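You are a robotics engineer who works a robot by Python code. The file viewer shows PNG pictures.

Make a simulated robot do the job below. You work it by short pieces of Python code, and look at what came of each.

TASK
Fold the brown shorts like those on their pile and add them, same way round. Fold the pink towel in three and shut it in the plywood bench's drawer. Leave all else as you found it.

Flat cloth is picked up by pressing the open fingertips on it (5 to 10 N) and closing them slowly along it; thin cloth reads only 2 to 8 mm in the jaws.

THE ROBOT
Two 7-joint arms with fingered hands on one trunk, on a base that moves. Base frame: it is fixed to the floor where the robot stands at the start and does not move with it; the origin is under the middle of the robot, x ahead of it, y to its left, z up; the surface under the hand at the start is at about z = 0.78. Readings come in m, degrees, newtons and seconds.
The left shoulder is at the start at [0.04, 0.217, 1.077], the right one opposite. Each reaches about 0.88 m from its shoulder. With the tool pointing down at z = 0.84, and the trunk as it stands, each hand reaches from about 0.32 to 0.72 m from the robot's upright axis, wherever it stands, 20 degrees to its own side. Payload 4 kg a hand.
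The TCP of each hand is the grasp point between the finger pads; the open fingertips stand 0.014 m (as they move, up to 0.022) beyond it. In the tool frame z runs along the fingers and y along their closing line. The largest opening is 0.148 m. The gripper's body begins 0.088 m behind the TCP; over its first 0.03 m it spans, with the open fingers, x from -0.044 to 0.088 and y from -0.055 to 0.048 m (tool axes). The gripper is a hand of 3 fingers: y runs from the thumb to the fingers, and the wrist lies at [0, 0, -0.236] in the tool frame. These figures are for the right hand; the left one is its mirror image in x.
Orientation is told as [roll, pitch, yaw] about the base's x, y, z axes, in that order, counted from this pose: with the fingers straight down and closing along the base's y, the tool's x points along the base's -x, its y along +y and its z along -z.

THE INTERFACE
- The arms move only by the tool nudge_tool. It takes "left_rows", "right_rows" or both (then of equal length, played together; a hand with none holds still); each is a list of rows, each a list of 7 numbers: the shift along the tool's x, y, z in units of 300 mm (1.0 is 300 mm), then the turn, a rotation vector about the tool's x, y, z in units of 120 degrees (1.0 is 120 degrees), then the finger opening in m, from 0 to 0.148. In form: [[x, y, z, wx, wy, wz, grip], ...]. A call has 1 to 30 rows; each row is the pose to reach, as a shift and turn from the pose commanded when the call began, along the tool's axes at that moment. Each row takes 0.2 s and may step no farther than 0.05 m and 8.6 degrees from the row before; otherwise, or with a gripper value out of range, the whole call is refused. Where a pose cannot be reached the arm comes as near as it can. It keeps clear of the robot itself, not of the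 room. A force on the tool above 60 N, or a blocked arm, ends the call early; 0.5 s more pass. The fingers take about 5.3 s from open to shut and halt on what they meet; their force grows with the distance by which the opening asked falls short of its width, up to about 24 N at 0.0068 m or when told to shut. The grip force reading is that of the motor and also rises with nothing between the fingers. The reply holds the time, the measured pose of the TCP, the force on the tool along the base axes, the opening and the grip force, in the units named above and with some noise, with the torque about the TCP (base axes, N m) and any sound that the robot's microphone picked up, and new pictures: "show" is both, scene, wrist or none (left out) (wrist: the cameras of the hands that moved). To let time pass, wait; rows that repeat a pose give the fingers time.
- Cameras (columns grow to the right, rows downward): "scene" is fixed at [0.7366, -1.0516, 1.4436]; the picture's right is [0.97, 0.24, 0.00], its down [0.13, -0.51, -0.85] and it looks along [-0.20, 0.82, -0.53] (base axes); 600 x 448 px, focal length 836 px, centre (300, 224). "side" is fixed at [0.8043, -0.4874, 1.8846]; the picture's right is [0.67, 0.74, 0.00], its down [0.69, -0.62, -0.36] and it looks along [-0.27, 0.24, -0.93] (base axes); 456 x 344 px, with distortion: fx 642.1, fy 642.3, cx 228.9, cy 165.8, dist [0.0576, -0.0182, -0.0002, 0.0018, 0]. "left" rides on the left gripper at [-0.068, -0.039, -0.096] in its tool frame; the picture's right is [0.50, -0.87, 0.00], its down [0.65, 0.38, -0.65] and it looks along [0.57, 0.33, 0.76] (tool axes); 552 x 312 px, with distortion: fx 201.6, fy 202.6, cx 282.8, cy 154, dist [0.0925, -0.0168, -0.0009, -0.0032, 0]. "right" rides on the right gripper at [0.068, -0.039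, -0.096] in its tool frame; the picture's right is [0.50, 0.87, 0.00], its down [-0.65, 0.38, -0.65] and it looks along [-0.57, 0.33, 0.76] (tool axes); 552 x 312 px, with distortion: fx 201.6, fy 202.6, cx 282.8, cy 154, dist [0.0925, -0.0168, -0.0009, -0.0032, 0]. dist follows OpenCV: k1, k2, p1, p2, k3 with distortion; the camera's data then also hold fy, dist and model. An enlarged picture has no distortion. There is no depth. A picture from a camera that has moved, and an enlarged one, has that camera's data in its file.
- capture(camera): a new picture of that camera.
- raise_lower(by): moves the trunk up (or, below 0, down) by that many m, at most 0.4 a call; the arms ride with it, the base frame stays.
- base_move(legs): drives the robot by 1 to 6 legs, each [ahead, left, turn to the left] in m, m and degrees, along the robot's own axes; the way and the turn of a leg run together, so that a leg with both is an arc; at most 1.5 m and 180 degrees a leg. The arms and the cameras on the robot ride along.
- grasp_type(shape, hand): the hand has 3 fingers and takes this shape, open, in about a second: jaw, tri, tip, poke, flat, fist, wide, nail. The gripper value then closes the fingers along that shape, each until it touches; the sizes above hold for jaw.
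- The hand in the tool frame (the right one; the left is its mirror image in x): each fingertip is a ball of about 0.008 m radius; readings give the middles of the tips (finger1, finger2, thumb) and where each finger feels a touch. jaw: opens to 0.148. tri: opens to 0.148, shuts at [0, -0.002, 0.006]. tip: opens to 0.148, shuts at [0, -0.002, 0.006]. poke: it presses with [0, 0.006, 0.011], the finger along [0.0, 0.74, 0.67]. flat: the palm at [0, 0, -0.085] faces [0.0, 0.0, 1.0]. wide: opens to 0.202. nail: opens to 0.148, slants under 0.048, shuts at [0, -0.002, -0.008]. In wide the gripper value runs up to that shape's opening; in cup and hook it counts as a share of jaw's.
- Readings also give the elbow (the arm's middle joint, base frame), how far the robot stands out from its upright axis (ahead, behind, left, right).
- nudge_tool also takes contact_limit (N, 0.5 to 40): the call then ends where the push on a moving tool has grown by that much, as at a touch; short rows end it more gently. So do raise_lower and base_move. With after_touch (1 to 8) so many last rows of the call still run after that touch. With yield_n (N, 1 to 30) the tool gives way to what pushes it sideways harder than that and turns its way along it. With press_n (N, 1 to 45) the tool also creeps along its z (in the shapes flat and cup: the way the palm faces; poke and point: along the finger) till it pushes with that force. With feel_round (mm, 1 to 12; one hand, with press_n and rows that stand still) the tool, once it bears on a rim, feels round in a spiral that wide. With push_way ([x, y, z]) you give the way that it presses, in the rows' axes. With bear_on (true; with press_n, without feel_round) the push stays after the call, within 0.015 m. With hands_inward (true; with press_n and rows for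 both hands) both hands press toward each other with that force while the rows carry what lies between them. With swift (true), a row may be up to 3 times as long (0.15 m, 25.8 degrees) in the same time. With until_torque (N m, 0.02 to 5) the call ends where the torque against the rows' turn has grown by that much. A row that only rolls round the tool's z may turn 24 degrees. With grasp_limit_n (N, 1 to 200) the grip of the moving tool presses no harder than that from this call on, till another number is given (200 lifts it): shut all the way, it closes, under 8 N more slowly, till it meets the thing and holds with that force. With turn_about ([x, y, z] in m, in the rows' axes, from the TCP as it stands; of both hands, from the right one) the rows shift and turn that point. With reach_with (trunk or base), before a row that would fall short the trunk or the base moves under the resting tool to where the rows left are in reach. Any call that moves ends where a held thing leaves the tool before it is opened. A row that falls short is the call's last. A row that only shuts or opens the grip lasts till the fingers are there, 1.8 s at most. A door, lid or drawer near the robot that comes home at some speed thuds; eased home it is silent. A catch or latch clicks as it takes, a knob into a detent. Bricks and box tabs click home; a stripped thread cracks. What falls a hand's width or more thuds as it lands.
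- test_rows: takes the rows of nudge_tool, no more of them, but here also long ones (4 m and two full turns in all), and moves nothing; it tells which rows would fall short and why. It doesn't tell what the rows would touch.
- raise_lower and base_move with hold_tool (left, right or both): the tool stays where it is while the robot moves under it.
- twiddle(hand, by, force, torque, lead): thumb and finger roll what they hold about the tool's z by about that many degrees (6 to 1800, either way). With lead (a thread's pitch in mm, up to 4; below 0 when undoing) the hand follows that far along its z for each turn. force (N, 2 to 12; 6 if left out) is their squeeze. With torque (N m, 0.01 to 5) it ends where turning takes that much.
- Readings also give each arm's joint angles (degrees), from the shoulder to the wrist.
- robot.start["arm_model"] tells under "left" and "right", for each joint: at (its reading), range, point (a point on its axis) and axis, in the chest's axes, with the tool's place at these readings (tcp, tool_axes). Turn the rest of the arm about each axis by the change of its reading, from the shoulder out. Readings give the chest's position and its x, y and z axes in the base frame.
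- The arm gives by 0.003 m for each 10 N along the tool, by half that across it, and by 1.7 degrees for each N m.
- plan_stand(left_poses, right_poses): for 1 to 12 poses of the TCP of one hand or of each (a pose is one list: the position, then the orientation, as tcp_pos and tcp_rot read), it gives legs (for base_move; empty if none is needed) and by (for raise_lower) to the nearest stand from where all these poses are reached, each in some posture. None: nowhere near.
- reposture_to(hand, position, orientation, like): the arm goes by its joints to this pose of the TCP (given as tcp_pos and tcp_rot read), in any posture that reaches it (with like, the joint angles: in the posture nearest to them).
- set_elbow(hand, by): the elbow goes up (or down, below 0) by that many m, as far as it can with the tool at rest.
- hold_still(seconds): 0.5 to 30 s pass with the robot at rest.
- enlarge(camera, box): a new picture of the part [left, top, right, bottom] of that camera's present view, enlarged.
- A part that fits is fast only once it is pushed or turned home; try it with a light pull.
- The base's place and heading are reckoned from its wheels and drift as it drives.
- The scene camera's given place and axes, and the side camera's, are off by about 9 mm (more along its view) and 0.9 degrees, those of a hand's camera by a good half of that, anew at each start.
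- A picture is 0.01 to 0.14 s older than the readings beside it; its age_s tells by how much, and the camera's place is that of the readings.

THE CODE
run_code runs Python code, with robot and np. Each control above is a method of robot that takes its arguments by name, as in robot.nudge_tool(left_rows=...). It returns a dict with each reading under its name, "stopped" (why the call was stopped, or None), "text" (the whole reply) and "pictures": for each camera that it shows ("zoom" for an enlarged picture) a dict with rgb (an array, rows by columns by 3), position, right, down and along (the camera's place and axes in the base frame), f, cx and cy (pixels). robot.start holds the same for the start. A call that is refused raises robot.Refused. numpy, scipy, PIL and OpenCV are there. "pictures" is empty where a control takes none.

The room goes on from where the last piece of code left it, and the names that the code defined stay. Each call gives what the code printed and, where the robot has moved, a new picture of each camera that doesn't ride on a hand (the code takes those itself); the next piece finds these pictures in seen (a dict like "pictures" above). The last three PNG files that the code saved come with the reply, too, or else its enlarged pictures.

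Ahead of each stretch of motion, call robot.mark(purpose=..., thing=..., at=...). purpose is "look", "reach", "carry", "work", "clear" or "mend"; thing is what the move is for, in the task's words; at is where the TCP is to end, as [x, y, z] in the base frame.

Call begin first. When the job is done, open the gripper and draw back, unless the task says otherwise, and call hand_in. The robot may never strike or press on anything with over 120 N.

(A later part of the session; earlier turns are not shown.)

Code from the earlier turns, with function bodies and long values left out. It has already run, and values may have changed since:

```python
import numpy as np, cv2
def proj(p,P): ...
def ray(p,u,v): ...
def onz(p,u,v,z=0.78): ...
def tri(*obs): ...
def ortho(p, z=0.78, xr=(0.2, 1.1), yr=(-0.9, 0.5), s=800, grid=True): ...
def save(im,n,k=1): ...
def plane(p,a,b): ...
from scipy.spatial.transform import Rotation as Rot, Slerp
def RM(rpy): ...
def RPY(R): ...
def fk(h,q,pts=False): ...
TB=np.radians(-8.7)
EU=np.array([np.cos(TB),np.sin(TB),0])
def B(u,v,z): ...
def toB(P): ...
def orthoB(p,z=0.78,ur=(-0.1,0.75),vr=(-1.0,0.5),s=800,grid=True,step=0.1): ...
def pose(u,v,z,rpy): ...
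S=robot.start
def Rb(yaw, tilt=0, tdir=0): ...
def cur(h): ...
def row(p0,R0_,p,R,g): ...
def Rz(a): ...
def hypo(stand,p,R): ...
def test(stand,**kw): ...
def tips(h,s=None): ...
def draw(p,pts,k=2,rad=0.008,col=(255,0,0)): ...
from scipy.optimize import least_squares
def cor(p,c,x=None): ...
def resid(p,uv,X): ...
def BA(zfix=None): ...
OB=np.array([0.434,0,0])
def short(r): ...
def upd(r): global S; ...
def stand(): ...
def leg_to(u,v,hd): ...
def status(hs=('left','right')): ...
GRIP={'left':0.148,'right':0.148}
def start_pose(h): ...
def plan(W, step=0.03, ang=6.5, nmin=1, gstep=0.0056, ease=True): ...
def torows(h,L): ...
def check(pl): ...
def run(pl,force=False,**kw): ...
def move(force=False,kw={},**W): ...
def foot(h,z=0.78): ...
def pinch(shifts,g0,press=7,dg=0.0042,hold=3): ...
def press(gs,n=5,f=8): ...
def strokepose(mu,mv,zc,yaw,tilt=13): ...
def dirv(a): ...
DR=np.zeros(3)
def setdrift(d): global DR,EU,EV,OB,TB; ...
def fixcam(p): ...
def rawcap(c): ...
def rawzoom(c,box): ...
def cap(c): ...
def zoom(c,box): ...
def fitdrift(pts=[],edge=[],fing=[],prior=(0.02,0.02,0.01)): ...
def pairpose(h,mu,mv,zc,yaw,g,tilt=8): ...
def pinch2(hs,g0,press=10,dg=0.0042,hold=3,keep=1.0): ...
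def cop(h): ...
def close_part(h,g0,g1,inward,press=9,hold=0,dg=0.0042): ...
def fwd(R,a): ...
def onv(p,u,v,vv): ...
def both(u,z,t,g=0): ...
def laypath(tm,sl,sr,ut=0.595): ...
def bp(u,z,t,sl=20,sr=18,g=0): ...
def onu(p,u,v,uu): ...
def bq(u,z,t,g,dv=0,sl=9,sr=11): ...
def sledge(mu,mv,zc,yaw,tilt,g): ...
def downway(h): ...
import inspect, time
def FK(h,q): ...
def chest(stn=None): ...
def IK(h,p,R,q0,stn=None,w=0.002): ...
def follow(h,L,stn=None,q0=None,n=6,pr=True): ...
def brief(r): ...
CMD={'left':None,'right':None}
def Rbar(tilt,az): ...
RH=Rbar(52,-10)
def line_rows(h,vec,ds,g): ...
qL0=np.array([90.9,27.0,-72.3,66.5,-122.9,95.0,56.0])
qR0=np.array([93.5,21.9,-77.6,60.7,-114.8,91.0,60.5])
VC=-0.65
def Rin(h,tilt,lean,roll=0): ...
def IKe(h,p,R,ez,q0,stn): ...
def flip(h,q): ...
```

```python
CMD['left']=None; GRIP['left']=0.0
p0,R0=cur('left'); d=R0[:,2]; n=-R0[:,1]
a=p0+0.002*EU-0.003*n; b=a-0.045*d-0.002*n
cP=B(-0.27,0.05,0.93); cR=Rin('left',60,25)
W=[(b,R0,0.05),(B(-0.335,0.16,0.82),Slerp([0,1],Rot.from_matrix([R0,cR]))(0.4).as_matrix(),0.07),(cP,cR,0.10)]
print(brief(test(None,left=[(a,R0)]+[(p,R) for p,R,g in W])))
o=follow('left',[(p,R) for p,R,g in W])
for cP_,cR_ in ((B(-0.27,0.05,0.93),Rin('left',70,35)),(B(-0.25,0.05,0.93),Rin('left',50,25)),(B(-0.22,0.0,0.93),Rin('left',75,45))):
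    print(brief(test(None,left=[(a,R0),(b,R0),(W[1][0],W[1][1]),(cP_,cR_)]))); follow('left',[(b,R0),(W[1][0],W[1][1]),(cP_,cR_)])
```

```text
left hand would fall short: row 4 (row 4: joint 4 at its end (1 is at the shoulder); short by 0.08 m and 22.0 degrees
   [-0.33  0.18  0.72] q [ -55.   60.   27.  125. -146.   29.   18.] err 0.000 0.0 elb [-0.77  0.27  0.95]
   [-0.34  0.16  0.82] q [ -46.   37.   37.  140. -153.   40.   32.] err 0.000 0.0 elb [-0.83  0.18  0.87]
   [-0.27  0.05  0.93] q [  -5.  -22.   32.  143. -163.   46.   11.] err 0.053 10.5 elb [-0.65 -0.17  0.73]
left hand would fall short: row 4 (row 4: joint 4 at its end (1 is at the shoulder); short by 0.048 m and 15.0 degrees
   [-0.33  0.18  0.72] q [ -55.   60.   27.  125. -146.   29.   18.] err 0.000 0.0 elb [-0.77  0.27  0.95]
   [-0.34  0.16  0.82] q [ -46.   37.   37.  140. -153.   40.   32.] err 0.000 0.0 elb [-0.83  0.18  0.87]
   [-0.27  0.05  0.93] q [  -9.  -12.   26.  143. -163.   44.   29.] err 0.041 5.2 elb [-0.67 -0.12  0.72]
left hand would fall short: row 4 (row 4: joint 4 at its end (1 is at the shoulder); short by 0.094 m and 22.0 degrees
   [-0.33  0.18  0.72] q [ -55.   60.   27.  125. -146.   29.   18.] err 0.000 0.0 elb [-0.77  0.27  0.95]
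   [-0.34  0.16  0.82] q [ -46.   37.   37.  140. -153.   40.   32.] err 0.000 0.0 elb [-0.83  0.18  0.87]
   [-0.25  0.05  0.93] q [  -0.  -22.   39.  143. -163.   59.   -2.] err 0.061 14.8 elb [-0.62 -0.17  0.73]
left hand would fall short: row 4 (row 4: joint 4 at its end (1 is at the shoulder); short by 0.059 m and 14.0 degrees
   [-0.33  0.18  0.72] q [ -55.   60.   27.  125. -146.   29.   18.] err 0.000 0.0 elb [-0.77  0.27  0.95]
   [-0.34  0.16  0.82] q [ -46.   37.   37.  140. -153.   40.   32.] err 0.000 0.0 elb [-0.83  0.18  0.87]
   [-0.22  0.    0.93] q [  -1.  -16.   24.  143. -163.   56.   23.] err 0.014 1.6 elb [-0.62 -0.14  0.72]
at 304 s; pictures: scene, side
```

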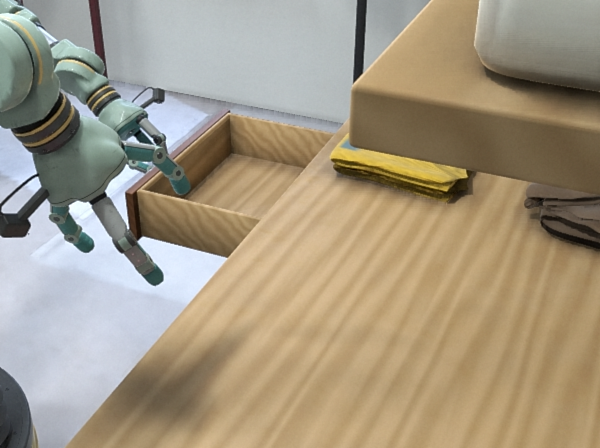

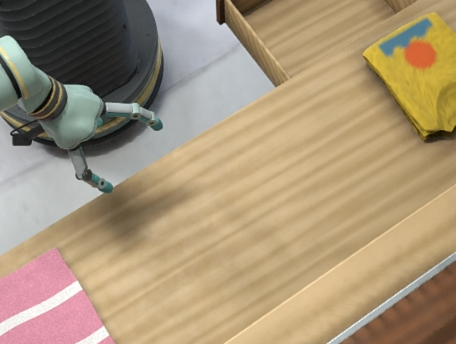

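```python
cP=B(-0.20,0.13,0.93); cR=Rin('left',60,18)
W=[(b,R0,0.05),(B(-0.315,0.17,0.83),Slerp([0,1],Rot.from_matrix([R0,cR]))(0.4).as_matrix(),0.07),(cP,cR,0.10)]
print(brief(test(None,left=[(a,R0)]+[(p,R) for p,R,g in W])))
o=follow('left',[(p,R) for p,R,g in W]); qa=o[-1][0]
u_,v_,h_=stand(); TS=(-0.56,VC,0,0)
RDY={'left':hypo(TS,B(-0.03,VC+0.12,0.93),Rin('left',45,5)),'right':hypo(TS,B(-0.03,VC-0.12,0.93),Rin('right',45,5))}
QN={}
for h,q0 in (('left',qa),('right',np.array(S['right_joint angles']))):
    for ez in (-0.03,-0.10):
        q,e,pts=IKe(h,*RDY[h],ez,np.array([50,30,-50,125,60,-100,-30.]),None); print(h,toB(RDY[h][0]).round(3),q.round(0),round(e,3),pts[3].round(2))
        c,C=chest(); P=np.array([toB(C@FK(h,q0+(q-q0)*s)[0]+c) for s in np.linspace(0,1,9)]); print(P.round(2).tolist())
        QN[h,ez]=q
```

```text
left hand would fall short: row 4 (row 4: joint 4 at its end (1 is at the shoulder); short by 0.04 m and 12.0 degrees
   [-0.33  0.18  0.72] q [ -55.   60.   27.  125. -146.   29.   18.] err 0.000 0.0 elb [-0.77  0.27  0.95]
   [-0.32  0.17  0.83] q [ -41.   38.   36.  140. -159.   46.   34.] err 0.000 0.0 elb [-0.81  0.18  0.85]
   [-0.2   0.13  0.93] q [  16.  -22.   50.  135. -163.   59.   -3.] err 0.036 11.3 elb [-0.53 -0.17  0.75]
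left [-0.152 -0.148  0.93 ] [  41.   -6.  -50.  108.   30. -180.    7.] 4.609 [-0.39 -0.11  0.82]
[[-0.21, 0.15, 0.9], [-0.2, 0.12, 1.04], [-0.22, 0.12, 1.11], [-0.21, 0.12, 1.12], [-0.17, 0.09, 1.07], [-0.12, 0.01, 1.02], [-0.11, -0.07, 0.96], [-0.13, -0.12, 0.93], [-0.15, -0.15, 0.93]]
left [-0.152 -0.148  0.93 ] [  41.   -6.  -50.  108.   29. -180.    7.] 3.223 [-0.39 -0.11  0.82]
[[-0.21, 0.15, 0.9], [-0.2, 0.12, 1.04], [-0.22, 0.12, 1.11], [-0.21, 0.12, 1.12], [-0.17, 0.09, 1.07], [-0.12, 0.02, 1.02], [-0.11, -0.07, 0.96], [-0.13, -0.12, 0.93], [-0.15, -0.15, 0.93]]
right [-0.151 -0.388  0.93 ] [  81.   63.  -97.  121.   35.   -7. -182.] 0.0 [-0.45 -0.79  1.05]
[[0.01, -0.36, 0.96], [-0.02, -0.33, 0.96], [-0.06, -0.3, 0.97], [-0.09, -0.29, 0.99], [-0.11, -0.29, 1.01], [-0.12, -0.31, 1.02], [-0.12, -0.33, 1.01], [-0.13, -0.36, 0.98], [-0.15, -0.39, 0.93]]
right [-0.151 -0.388  0.93 ] [  56.   61.  -64.  121.   78.  -22. -222.] 0.0 [-0.46 -0.79  0.98]
[[0.01, -0.36, 0.96], [-0.03, -0.3, 0.97], [-0.07, -0.27, 1.01], [-0.09, -0.27, 1.05], [-0.09, -0.29, 1.08], [-0.08, -0.33, 1.09], [-0.07, -0.36, 1.05], [-0.09, -0.38, 1.0], [-0.15, -0.39, 0.93]]
at 304 s; pictures: scene, side
```

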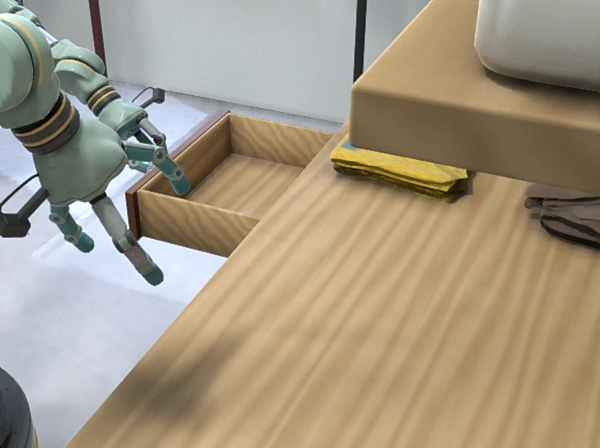

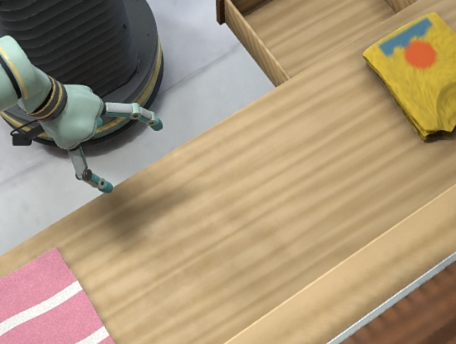

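```python
for h in ('left','right'):
    print(h,toB(OB+RDY[h][1][:,2]).round(2),toB(OB+Rin(h,45,5)[:,2]).round(2))
    a_,Ra,pts=FK(h,QN[h,-0.03]); c,C=chest(); print(toB(OB+C@Ra[:,2]).round(2),np.array([toB(C@x+c) for x in pts]).round(2))
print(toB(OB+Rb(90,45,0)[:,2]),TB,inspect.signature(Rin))
```

```text
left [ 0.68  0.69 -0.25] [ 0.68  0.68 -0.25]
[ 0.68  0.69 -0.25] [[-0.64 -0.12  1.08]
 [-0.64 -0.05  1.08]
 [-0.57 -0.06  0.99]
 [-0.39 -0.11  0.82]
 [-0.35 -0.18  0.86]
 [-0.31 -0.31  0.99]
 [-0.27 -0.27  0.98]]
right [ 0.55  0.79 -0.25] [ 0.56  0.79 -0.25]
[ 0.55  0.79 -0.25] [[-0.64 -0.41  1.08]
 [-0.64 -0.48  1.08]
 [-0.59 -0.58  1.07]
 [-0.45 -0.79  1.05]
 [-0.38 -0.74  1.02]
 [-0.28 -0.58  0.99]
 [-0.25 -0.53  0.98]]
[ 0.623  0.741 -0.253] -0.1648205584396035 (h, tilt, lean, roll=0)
at 304 s; pictures: none, as the robot has not moved
```

```python
import types,builtins
used=set()
def names(co):
    s=set(co.co_names)
    for k in co.co_consts:
        if isinstance(k,types.CodeType): s|=names(k)
    return s
for k,v in list(globals().items()):
    if isinstance(v,types.FunctionType) and v.__globals__ is globals():
        u={n for n in names(v.__code__) if n in globals() and not callable(globals()[n]) and not isinstance(globals()[n],types.ModuleType)}
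        used|=u
print(sorted(used))
R0=np.diag([-1.,1,-1])
print(toB(OB+Rb(90,45,0)[:,2]), np.degrees(Rot.from_matrix(cur('left')[1].T@RH).magnitude()))
```

```text
['AM', 'CAL', 'CMD', 'DR', 'ED', 'EU', 'EU0', 'EV', 'EV0', 'FE', 'GRIP', 'KN', 'OB', 'OB0', 'R0', 'RL0', 'RR0', 'S', 'TB', 'TB0', 'VL', 'VR', 'ZT', 'robot']
[ 0.707  0.    -0.707] 0.2835518749398287
at 304 s; pictures: none, as the robot has not moved
```

```python
def RM(rpy): return Rot.from_euler('xyz',rpy,degrees=True).as_matrix()@np.diag([-1.,1,-1])
def RPY(R): return Rot.from_matrix(R@np.diag([-1.,1,-1])).as_euler('xyz',degrees=True)
p0,Rh0=cur('left'); d=Rh0[:,2]; n=-Rh0[:,1]
pa=p0+0.002*EU-0.003*n; pb=pa-0.045*d-0.002*n
for cP,cR in ((B(-0.20,0.13,0.92),Rin('left',60,25)),(B(-0.22,0.10,0.90),Rin('left',55,25))):
    W=[(pb,Rh0,0.05),(B(-0.315,0.17,0.82),Slerp([0,1],Rot.from_matrix([Rh0,cR]))(0.4).as_matrix(),0.07),(cP,cR,0.10)]
    print(brief(test(None,left=[(pa,Rh0)]+[(p,R) for p,R,g in W])))
    o=follow('left',[(p,R) for p,R,g in W]); qa=o[-1][0]
RDY={'left':hypo(TS,B(-0.03,VC+0.12,0.93),Rin('left',45,5)),'right':hypo(TS,B(-0.03,VC-0.12,0.93),Rin('right',45,5))}
for h,q0 in (('left',qa),('right',np.array(S['right_joint angles']))):
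    for ez in (-0.03,-0.10):
        q,e,pts=IKe(h,*RDY[h],ez,np.array([50,30,-50,125,60,-100,-30.]),None); print(h,toB(RDY[h][0]).round(3),q.round(0),round(e,3),pts[3].round(2))
        c,C=chest(); P=np.array([toB(C@FK(h,q0+(q-q0)*s)[0]+c) for s in np.linspace(0,1,9)]); print(P.round(2).tolist())
        QN[h,ez]=q
```

```text
OK
   [-0.33  0.18  0.72] q [ -55.   60.   27.  125. -146.   29.   18.] err 0.000 0.0 elb [-0.77  0.27  0.95]
   [-0.32  0.17  0.82] q [ -65.   62.   49.  131. -122.   33.   -1.] err 0.000 0.0 elb [-0.77  0.28  0.99]
   [-0.2   0.13  0.92] q [ -58.   84.   53.  122. -107.   32.   -5.] err 0.000 0.0 elb [-0.65  0.31  1.05]
OK
   [-0.33  0.18  0.72] q [ -55.   60.   27.  125. -146.   29.   18.] err 0.000 0.0 elb [-0.77  0.27  0.95]
   [-0.32  0.17  0.82] q [ -65.   63.   50.  131. -123.   37.   -1.] err 0.000 0.0 elb [-0.77  0.28  1.  ]
   [-0.22  0.1   0.9 ] q [ -57.   85.   51.  129. -121.   38.    8.] err 0.000 0.0 elb [-0.64  0.31  1.06]
left [-0.152 -0.148  0.93 ] [  83.   36.  -77.  130.   87. -119.  -58.] 0.0 [-0.33  0.14  1.04]
[[-0.22, 0.1, 0.9], [-0.22, 0.06, 0.96], [-0.2, 0.06, 1.03], [-0.18, 0.08, 1.07], [-0.13, 0.09, 1.06], [-0.09, 0.03, 1.02], [-0.08, -0.06, 0.98], [-0.11, -0.13, 0.94], [-0.15, -0.15, 0.93]]
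left [-0.152 -0.148  0.93 ] [  69.   31.  -59.  130.   92. -137.  -58.] 0.0 [-0.33  0.12  0.97]
[[-0.22, 0.1, 0.9], [-0.22, 0.06, 0.97], [-0.2, 0.08, 1.05], [-0.18, 0.13, 1.08], [-0.15, 0.15, 1.05], [-0.11, 0.1, 0.99], [-0.09, 0.01, 0.94], [-0.11, -0.09, 0.92], [-0.15, -0.15, 0.93]]
right [-0.151 -0.388  0.93 ] [  83.   37.  -77.  131.   86. -119.  -58.] 0.0 [-0.33 -0.68  1.05]
[[0.01, -0.36, 0.96], [-0.01, -0.26, 1.01], [-0.04, -0.2, 1.09], [-0.05, -0.19, 1.17], [-0.04, -0.21, 1.19], [-0.02, -0.25, 1.16], [-0.03, -0.29, 1.08], [-0.08, -0.33, 0.99], [-0.15, -0.39, 0.93]]
right [-0.151 -0.388  0.93 ] [  69.   32.  -59.  131.   92. -137.  -58.] 0.0 [-0.33 -0.65  0.98]
[[0.01, -0.36, 0.96], [-0.01, -0.25, 1.02], [-0.03, -0.19, 1.11], [-0.04, -0.19, 1.19], [-0.01, -0.23, 1.2], [0.0, -0.28, 1.15], [-0.02, -0.31, 1.06], [-0.08, -0.35, 0.98], [-0.15, -0.39, 0.93]]
at 304 s; pictures: scene, side
```

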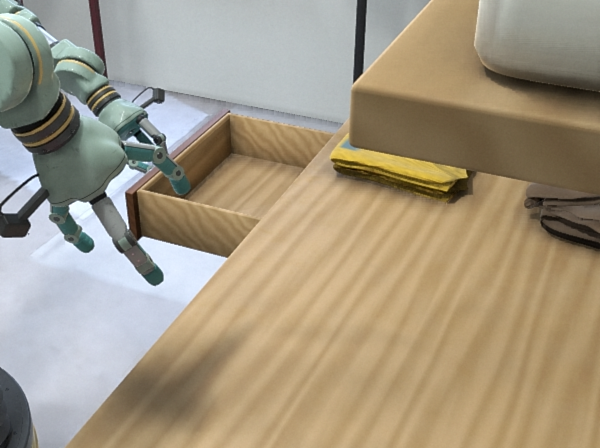

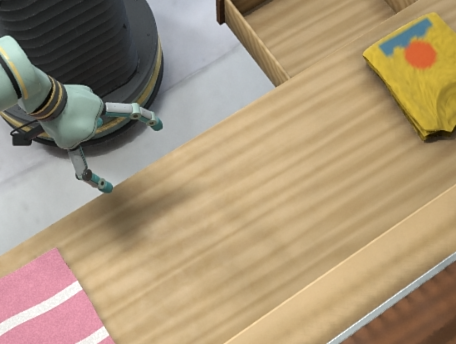

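```python
robot.mark(purpose='clear',thing="the plywood bench's drawer handle",at=[float(x) for x in cP])
CMD['left']=None; GRIP['left']=0.0
r=move(left=[(pa,Rh0,0.036)],ease=False)
r=move(left=[(pb,Rh0,0.05),(W[1][0],W[1][1],0.075),(cP,cR,0.11)])
status()
Zc=zoom('scene',[100,90,380,299]); save(Zc['rgb'],'c.png',1.5)
```

```text
stopped None t 312.9 stand [-0.681 -0.271  0.244] chest z 1.0775
left [-0.223  0.1    0.9  ] [-54.8, -0.1, 55.6] F [0.4, 0.7, 3.0] gap 0.1083 gf 0.1 q [-32.9, 79.8, 31.5, 129.6, -121.1, 46.4, 1.2] elb [-0.65   0.307  1.023]
right [ 0.012 -0.36   0.956] [5.6, -27.1, 30.7] F [0.2, 0.2, -0.2] gap 0.1233 gf 0.0 q [93.4, 21.6, -77.7, 60.1, -114.7, 91.0, 60.1] elb [-0.289 -0.594  1.106]
at 313 s; pictures: scene, side, c.png
```

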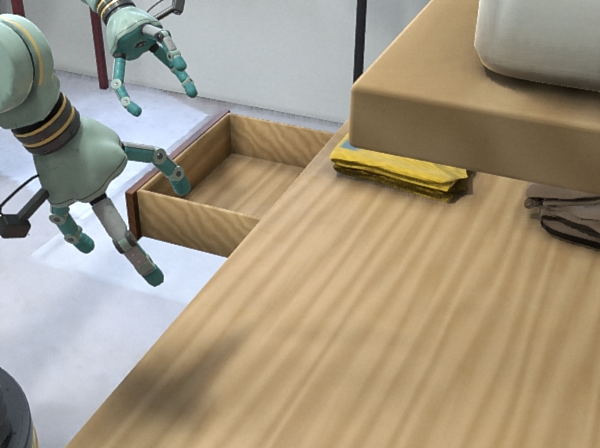

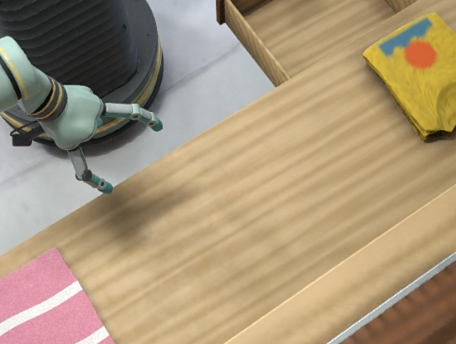

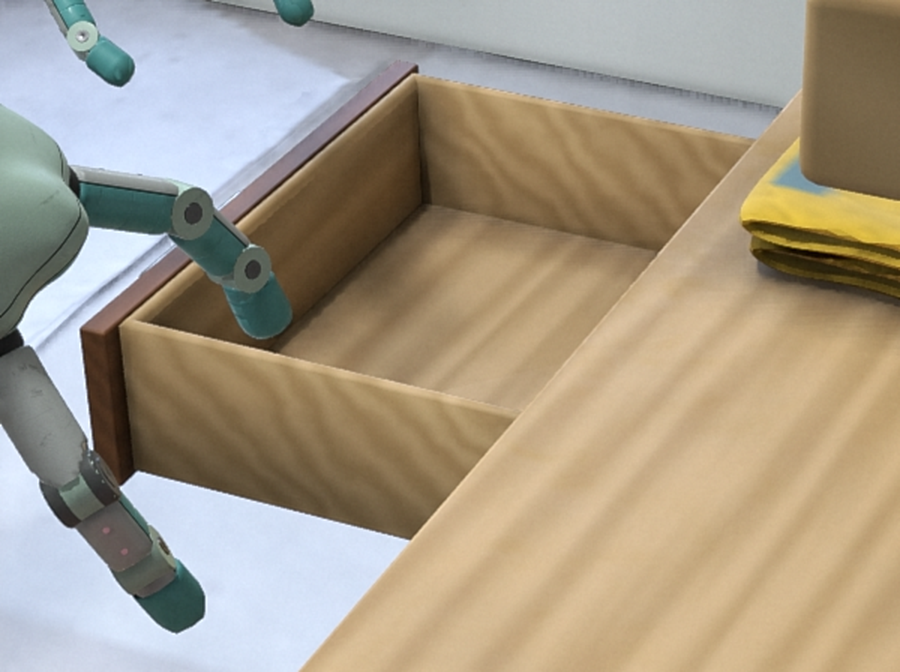

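```python
robot.mark(purpose='reach',thing='the pink towel',at=[float(x) for x in B(0.06,VC-0.095,0.79)])
try:
    r=upd(robot.reposture_to(hand='right',position=[float(x) for x in RDY['right'][0]],orientation=[float(x) for x in RPY(RDY['right'][1])],like=[float(x) for x in QN['right',-0.03]]))
    CMD['right']=None
except robot.Refused as e: print('refused',e)
status()
```

```text
stopped None t 319.2 stand [-0.681 -0.271  0.244] chest z 1.0784
left [-0.223  0.099  0.9  ] [-54.8, -0.1, 55.6] F [1.3, -0.1, 3.0] gap 0.1083 gf 0.1 q [-34.2, 80.3, 32.1, 129.4, -121.0, 45.4, 1.8] elb [-0.649  0.308  1.027]
right [-0.151 -0.388  0.93 ] [-44.9, 0.0, 85.9] F [1.9, 0.4, 0.6] gap 0.1233 gf 0.1 q [84.0, 36.6, -78.1, 131.3, 86.4, -118.4, -57.2] elb [-0.328 -0.68   1.053]
at 319 s; pictures: scene, side
```

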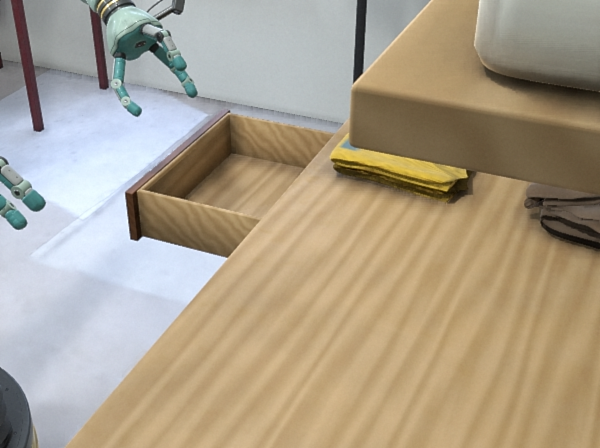

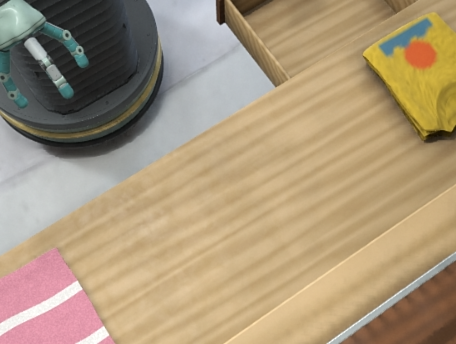

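```python
robot.mark(purpose='reach',thing='the pink towel',at=[float(x) for x in B(0.06,VC+0.095,0.79)])
try:
    r=upd(robot.reposture_to(hand='left',position=[float(x) for x in RDY['left'][0]],orientation=[float(x) for x in RPY(RDY['left'][1])],like=[float(x) for x in QN['left',-0.03]]))
    CMD['left']=None
except robot.Refused as e: print('refused',e)
status()
L=cap('left'); Rr=cap('right'); save(L['rgb'],'a.png',2); save(Rr['rgb'],'b.png',2)
save(orthoB(L,0.0,(-1.2,0.6),(-1.8,0.2),350,step=0.2),'c.png')
```

```text
stopped None t 325.4 stand [-0.681 -0.271  0.244] chest z 1.0764
left [-0.152 -0.148  0.93 ] [-45.0, 0.2, 75.7] F [1.0, 0.7, 1.9] gap 0.1085 gf 0.1 q [84.3, 36.7, -78.1, 131.4, 86.5, -118.0, -57.4] elb [-0.333  0.142  1.053]
right [-0.151 -0.389  0.93 ] [-44.9, 0.0, 85.9] F [2.3, 0.3, 1.1] gap 0.1233 gf 0.0 q [84.3, 36.6, -78.1, 131.4, 86.8, -118.6, -56.9] elb [-0.328 -0.68   1.053]
at 325 s; pictures: scene, side, a.png, b.png, c.png
```

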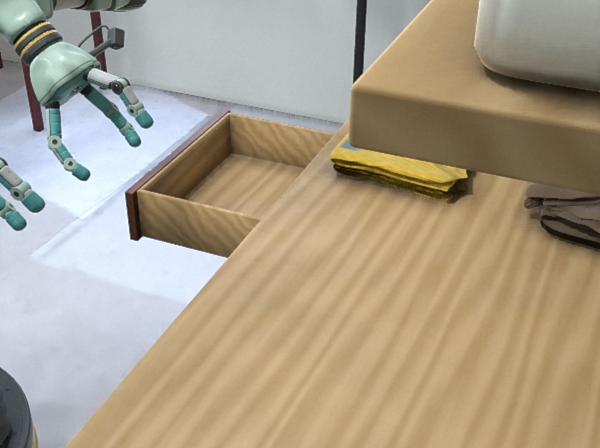

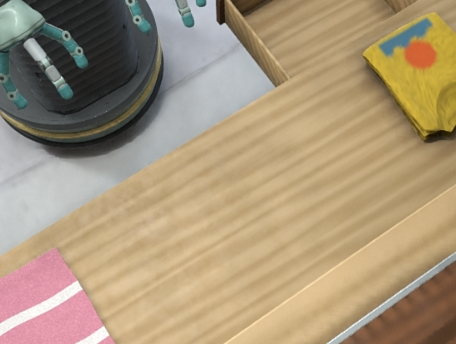

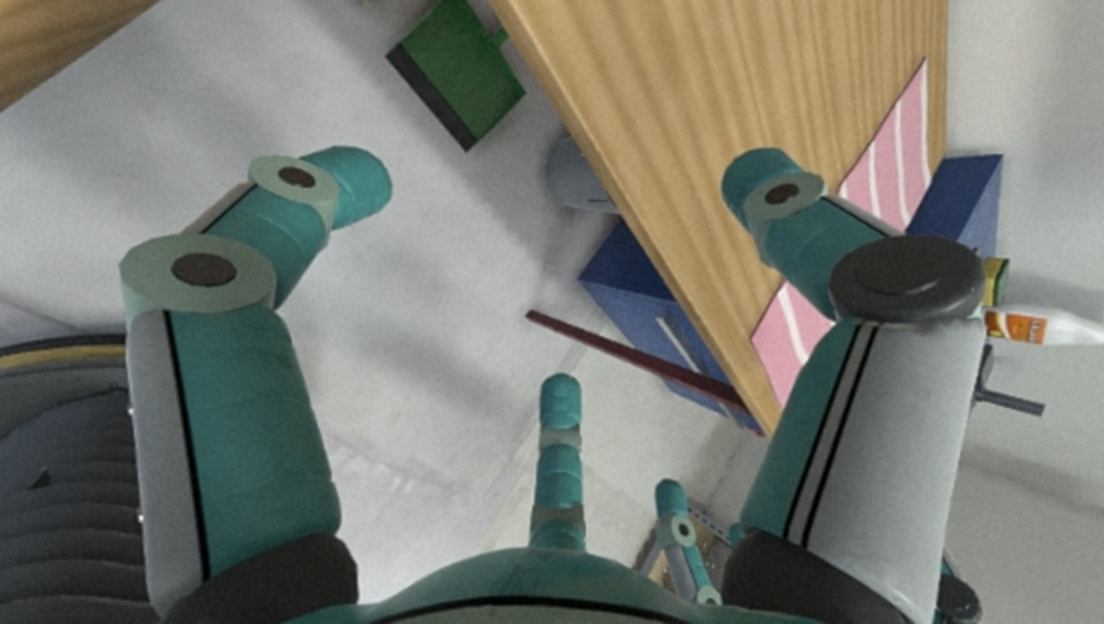

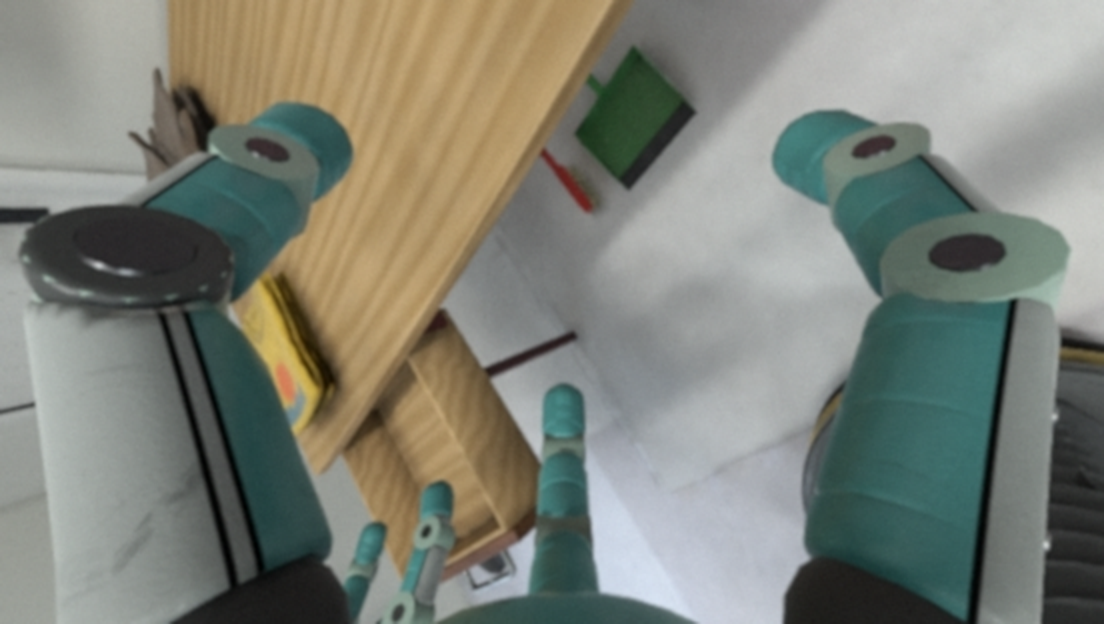

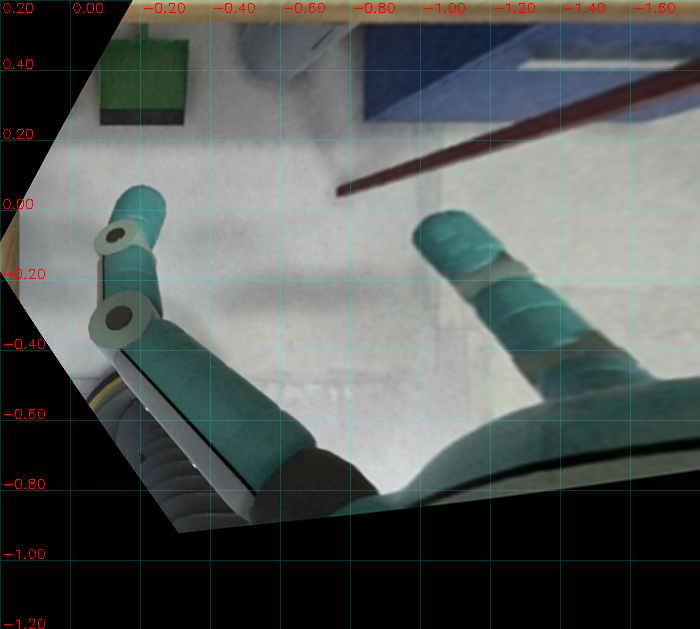

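```python
VC=-0.66
r=upd(robot.base_move(legs=[leg_to(-0.55,VC,0)])); CMD={'left':None,'right':None}
status()
L=cap('left'); Rr=cap('right'); save(L['rgb'],'a.png',2); save(Rr['rgb'],'b.png',2)
sd=cap('side')
save(np.hstack([orthoB(p,0.783,(-0.1,0.7),(-0.92,-0.40),850,step=0.1) for p in (L,Rr,sd)]),'c.png')
```

```text
stopped None t 328.1 stand [-0.55  -0.663  0.044] chest z 1.0764
left [-0.019 -0.544  0.93 ] [-44.9, 0.1, 75.1] F [1.3, 1.0, 1.2] gap 0.1085 gf 0.1 q [84.5, 36.7, -78.2, 131.3, 86.7, -118.2, -57.2] elb [-0.197 -0.254  1.054]
right [-0.021 -0.785  0.93 ] [-44.9, 0.0, 85.3] F [2.3, 0.6, 0.2] gap 0.1233 gf 0.1 q [84.4, 36.6, -78.1, 131.5, 86.9, -118.6, -56.9] elb [-0.201 -1.076  1.053]
at 328 s; pictures: scene, side, a.png, b.png, c.png
```

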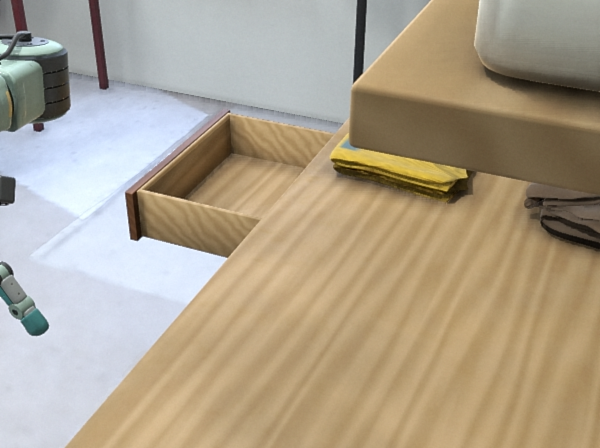

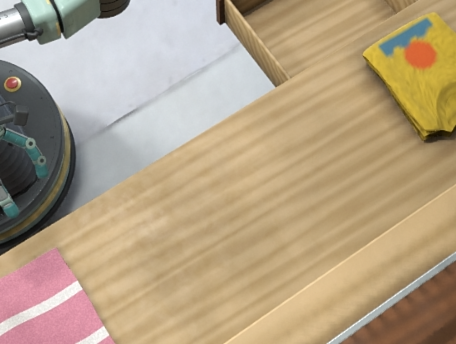

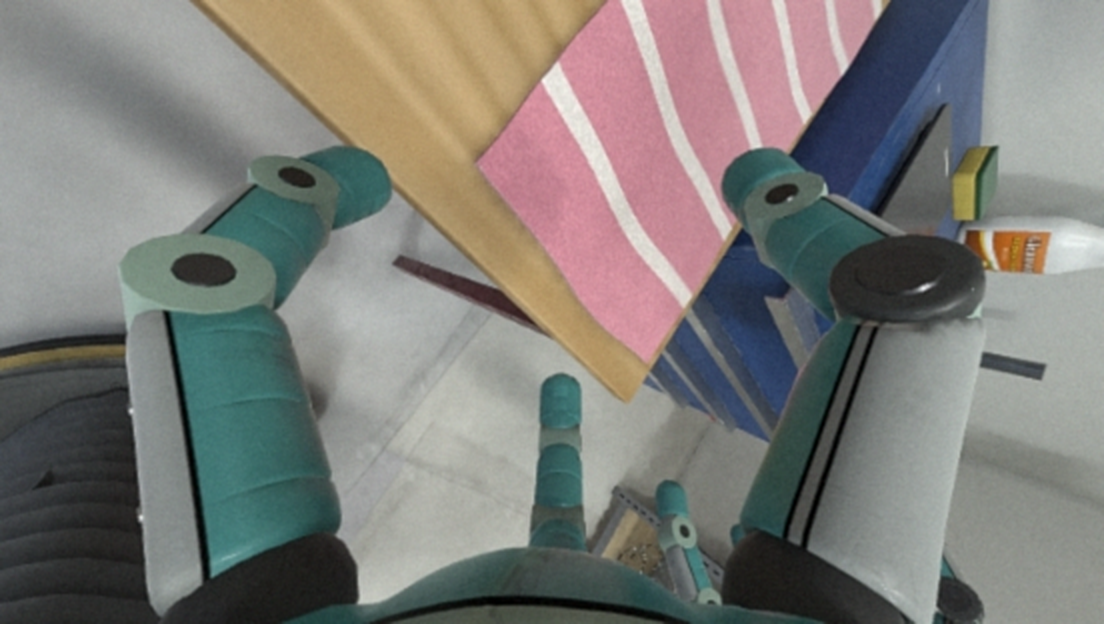

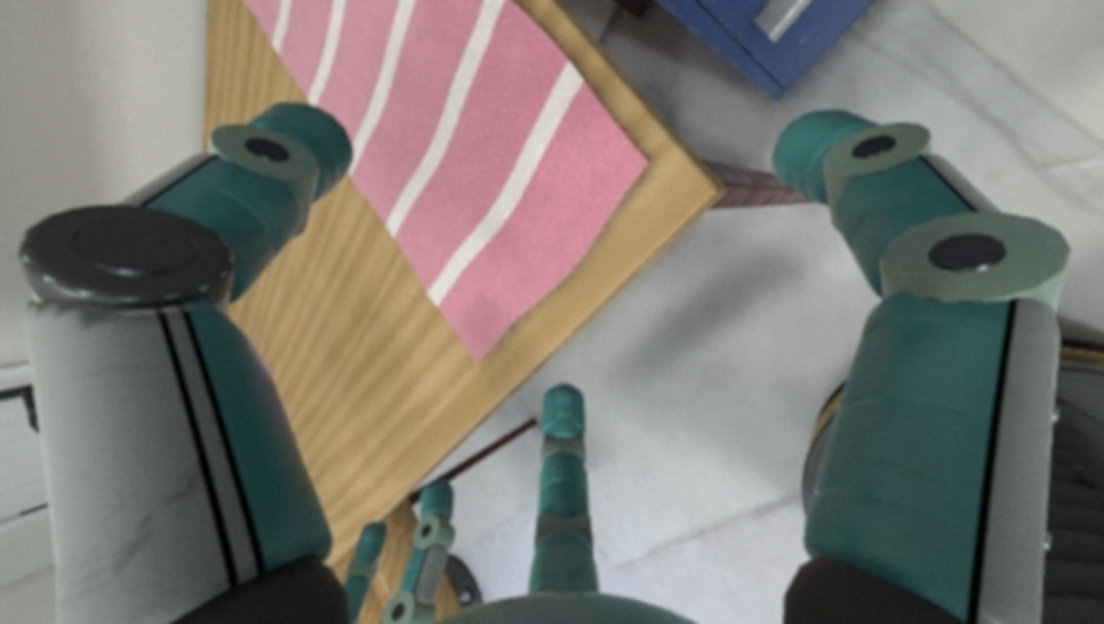

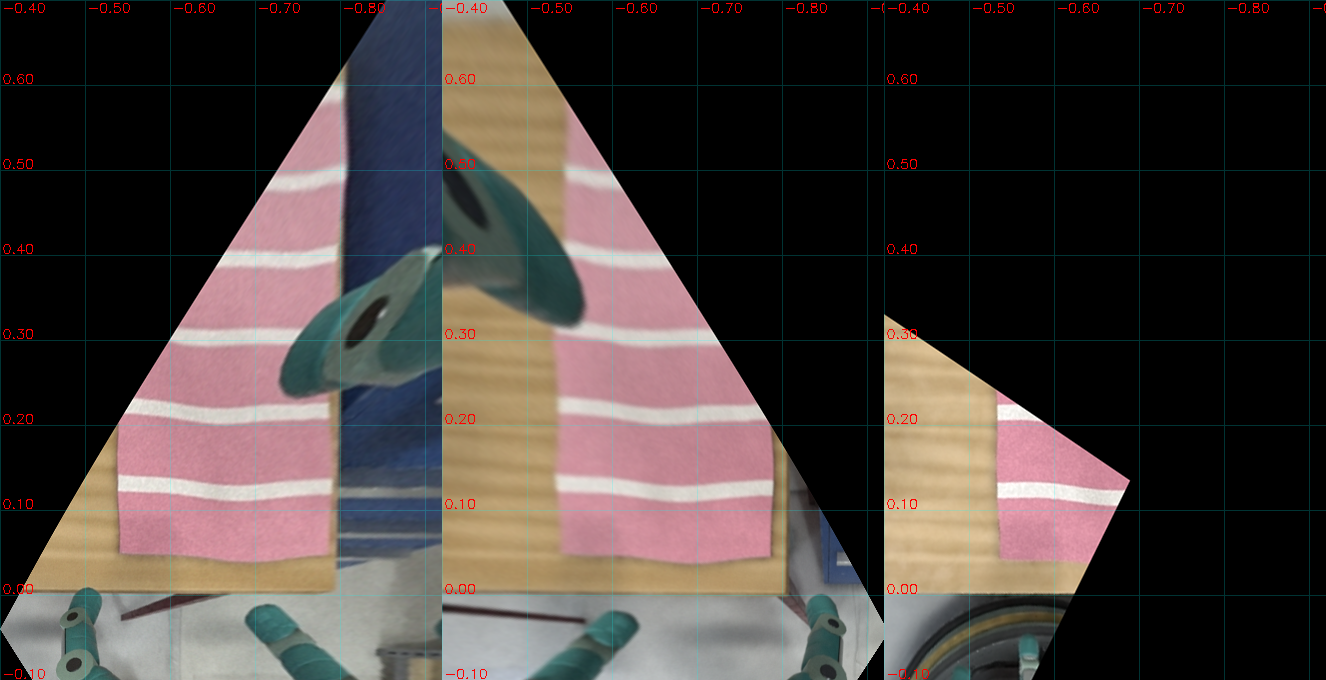

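```python
Za_=zoom('left',[200,60,360,210]); Zb_=zoom('right',[210,60,380,200]); Zs_=rawzoom('side',[0,120,130,300])
save(Za_['rgb'],'a.png',2); save(Zb_['rgb'],'b.png',2); save(draw(fixcam(Zs_),tips('left'),2),'c.png')
```

```text
at 328 s; pictures: a.png, b.png, c.png
```

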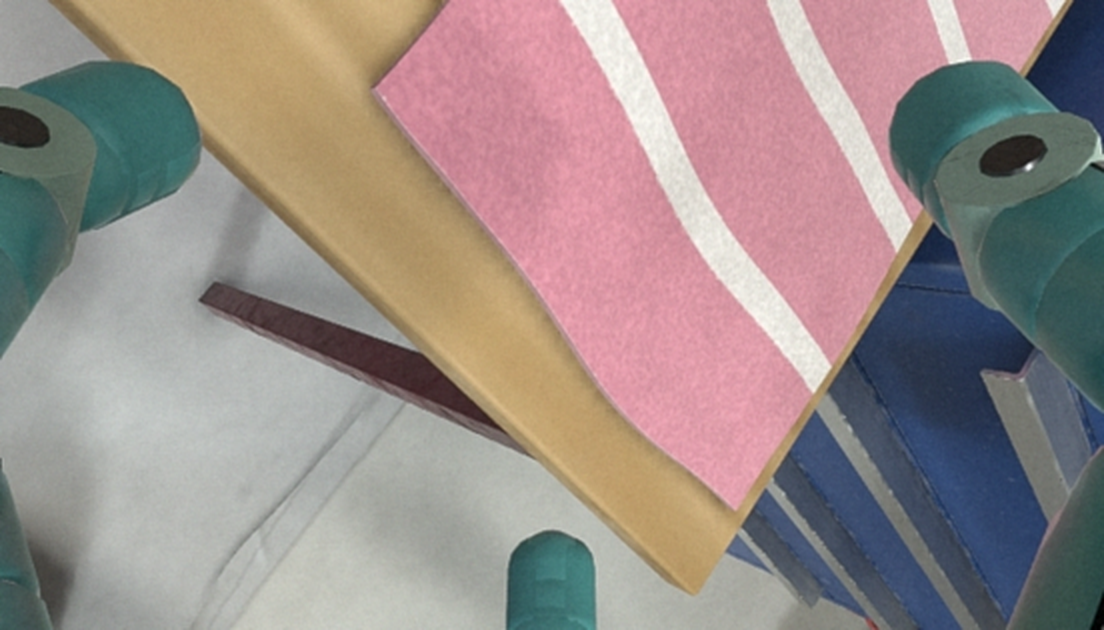

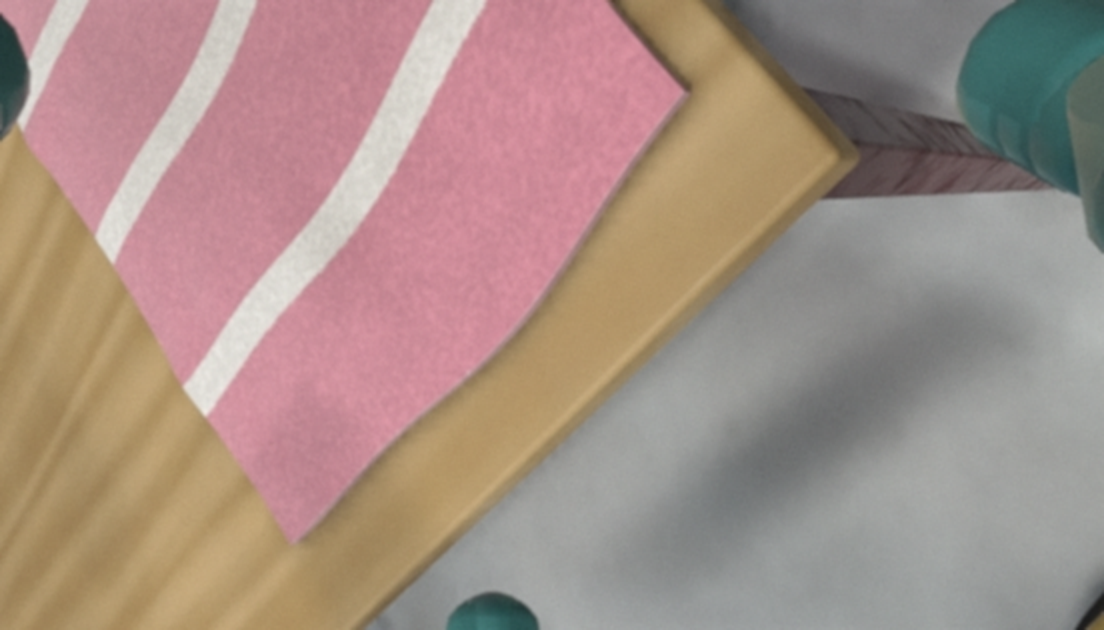

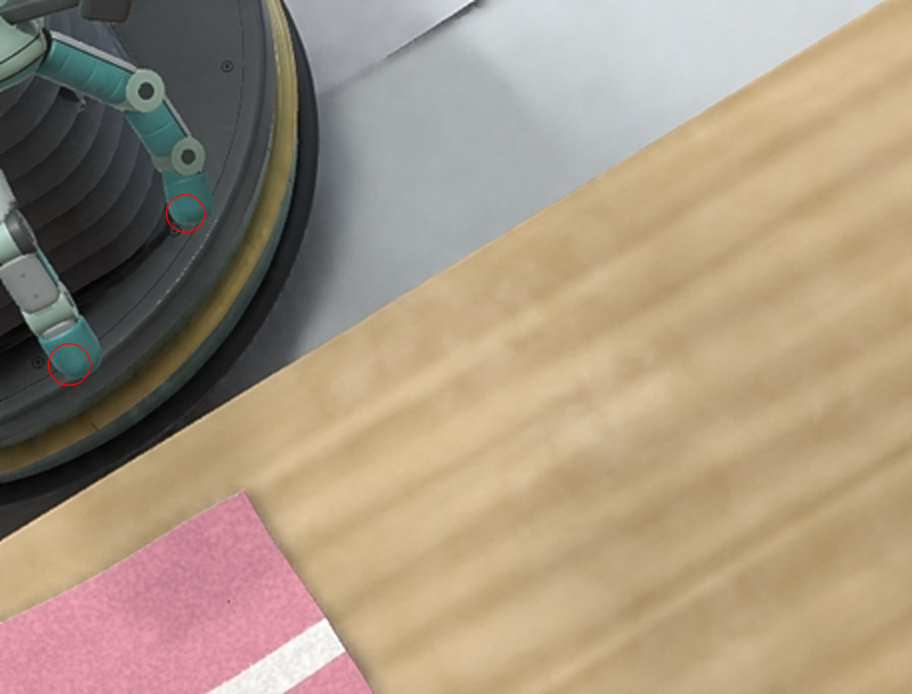

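```python
for nm,a_,b_ in (('towel NL',(376,91),(296,542)),('towel NR',(736,510),(686,93)),('bench corner top',(697,594),(842,158))):
    X,e=tri((Za_,a_[0]/2,a_[1]/2),(Zb_,b_[0]/2,b_[1]/2)); print(nm,toB(X).round(4),np.round(e,4))
print('side NL',toB(onz(fixcam(Zs_),244/2,491/2,0.783)).round(4))
for p,uv in ((Za_,(68,0)),(Za_,(400,310)),(Zb_,(400,578)),(Zb_,(700,287))): print('edge top',toB(onz(p,uv[0]/2,uv[1]/2,0.777)).round(4))
for p,uv in ((Za_,(50,0)),(Za_,(400,333)),(Zb_,(400,596)),(Zb_,(700,313))): print('edge bottom',onu(p,uv[0]/2,uv[1]/2,0.002).round(4))
for h in ('left','right'): print(h,np.round(S[h+'_fingertips'],4))
```

```text
towel NL [ 0.049 -0.542  0.782] [0.001 0.001]
towel NR [ 0.046 -0.787  0.784] [0.002 0.002]
bench corner top [ 0.005 -0.803  0.777] [0.002 0.002]
side NL [ 0.044 -0.536  0.783]
edge top [ 0.007 -0.475  0.777]
edge top [ 0.008 -0.595  0.777]
edge top [ 0.005 -0.579  0.777]
edge top [ 0.004 -0.752  0.777]
edge bottom [ 0.002 -0.473  0.786]
edge bottom [ 0.002 -0.599  0.779]
edge bottom [ 0.002 -0.564  0.769]
edge bottom [ 0.002 -0.741  0.763]
left [[-0.055  0.032  0.006]
 [ 0.054  0.031  0.007]
 [ 0.    -0.064  0.006]]
right [[ 0.061  0.034  0.006]
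 [-0.061  0.035  0.006]
 [ 0.    -0.071  0.006]]
at 328 s; pictures: none, as the robot has not moved
```

```python
setdrift(DR+np.array([0.005,-0.005,0])); CMD={'left':None,'right':None}
GRIP={'left':0.11,'right':0.125}
def thumbpose(u,v,z,R,g): return (B(u,v,z)-R@np.array([0,-(g/2+0.008),0.006]),R,g)
def fingpose(u,v,z,R,g): return (B(u,v,z)-R@np.array([0,0.5*(g/2+0.008),0.006]),R,g)
VT=-0.6595; HV={'left':VT+0.088,'right':VT-0.088}; UE={'left':0.042,'right':0.038}
RE={h:Rin(h,72,6) for h in HV}
Wd={h:[thumbpose(-0.012,HV[h],0.822,RE[h],0.10),thumbpose(UE[h]+0.028,HV[h],0.797,RE[h],0.10)] for h in HV}
more={h:[thumbpose(0.0,HV[h],0.79,RE[h],0.10),thumbpose(-0.005,HV[h],0.79,RE[h],0.01),(B(-0.01,HV[h],0.95),Rin(h,62,8),0),(B(0.0,HV[h],1.15),Rin(h,60,10),0),(B(0.0,HV[h],1.33),Rin(h,60,10),0),(B(0.17,HV[h],1.12),Rin(h,60,10),0),(B(0.33,HV[h],0.95),Rin(h,62,10),0),(B(0.17,HV[h],0.80),Rin(h,55,10),0)] for h in HV}
r=test(None,**{h:[(p,R) for p,R,g in Wd[h]+more[h]] for h in HV}); print(brief(r))
o=follow('right',[(p,R) for p,R,g in Wd['right']+more['right']])
```

```text
OK
   [-0.04 -0.75  0.77] q [  57.   33. -103.  124.   12. -108.  -48.] err 0.000 0.0 elb [-0.25 -1.05  0.9 ]
   [ 0.04 -0.75  0.74] q [  63.   29. -106.  107.    8.  -90.  -48.] err 0.000 0.0 elb [-0.22 -1.03  0.92]
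   [-0.02 -0.75  0.74] q [  56.   32. -105.  117.    7. -102.  -46.] err 0.000 0.0 elb [-0.25 -1.04  0.89]
   [-0.01 -0.75  0.78] q [  60.   32. -102.  122.   14. -104.  -49.] err 0.000 0.0 elb [-0.24 -1.05  0.91]
   [-0.01 -0.75  0.95] q [  82.   34.  -84.  135.   62. -115.  -56.] err 0.000 0.0 elb [-0.2  -1.05  1.04]
   [-0.   -0.75  1.15] q [ 107.   33.  -71.  121.   95. -113.  -69.] err 0.000 0.0 elb [-0.21 -1.05  1.18]
   [-0.   -0.75  1.33] q [ 124.   25.  -65.   92.  111. -118.  -85.] err 0.000 0.0 elb [-0.24 -1.    1.28]
   [ 0.17 -0.75  1.12] q [  94.   23.  -66.   85.   73.  -90. -105.] err 0.000 0.0 elb [-0.17 -0.99  1.12]
   [ 0.33 -0.75  0.95] q [  86.   -4.  -64.   12.   65.  -34. -163.] err 0.001 0.0 elb [-0.15 -0.82  1.07]
   [ 0.17 -0.75  0.8 ] q [  59.   22.  -64.   83.   39.  -69. -110.] err 0.000 0.0 elb [-0.21 -0.99  0.91]
at 328 s; pictures: scene, side
```

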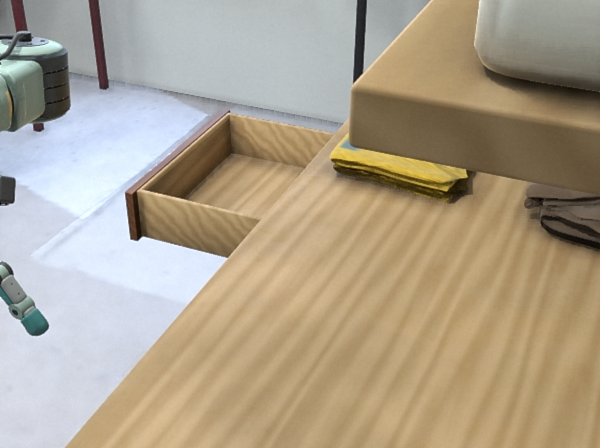

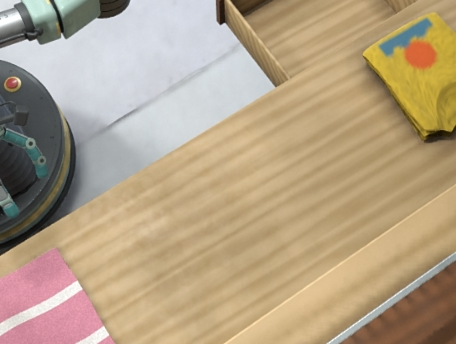

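```python
robot.mark(purpose='reach',thing="the pink towel's near edge",at=[float(x) for x in Wd['left'][-1][0]])
r=move(**Wd); status()
for h in HV: print(h,[toB(t).round(4) for t in tips(h)])
L=cap('left'); Rr=cap('right'); save(L['rgb'],'a.png',2); save(Rr['rgb'],'b.png',2)
Zs_=zoom('side',[0,170,130,300]); save(draw(Zs_,tips('left'),2),'c.png')
```

```text
stopped None t 331.5 stand [-0.555 -0.658  0.044] chest z 1.0759
left [ 0.047 -0.57   0.743] [-72.1, 0.1, 74.8] F [1.7, 0.3, 2.5] gap 0.0994 gf 0.0 q [61.6, 29.7, -103.0, 107.5, 8.4, -90.6, -50.0] elb [-0.223 -0.288  0.913]
right [ 0.043 -0.75   0.744] [-72.1, 0.1, 86.5] F [2.2, 1.1, 1.2] gap 0.0982 gf 0.0 q [61.5, 29.7, -103.2, 108.1, 8.1, -90.6, -50.3] elb [-0.227 -1.033  0.912]
left [array([ 0.049, -0.52 ,  0.714]), array([ 0.04 , -0.62 ,  0.714]), array([ 0.07 , -0.572,  0.796])]
right [array([ 0.044, -0.8  ,  0.715]), array([ 0.035, -0.701,  0.714]), array([ 0.066, -0.748,  0.797])]
at 332 s; pictures: scene, side, a.png, b.png, c.png
```

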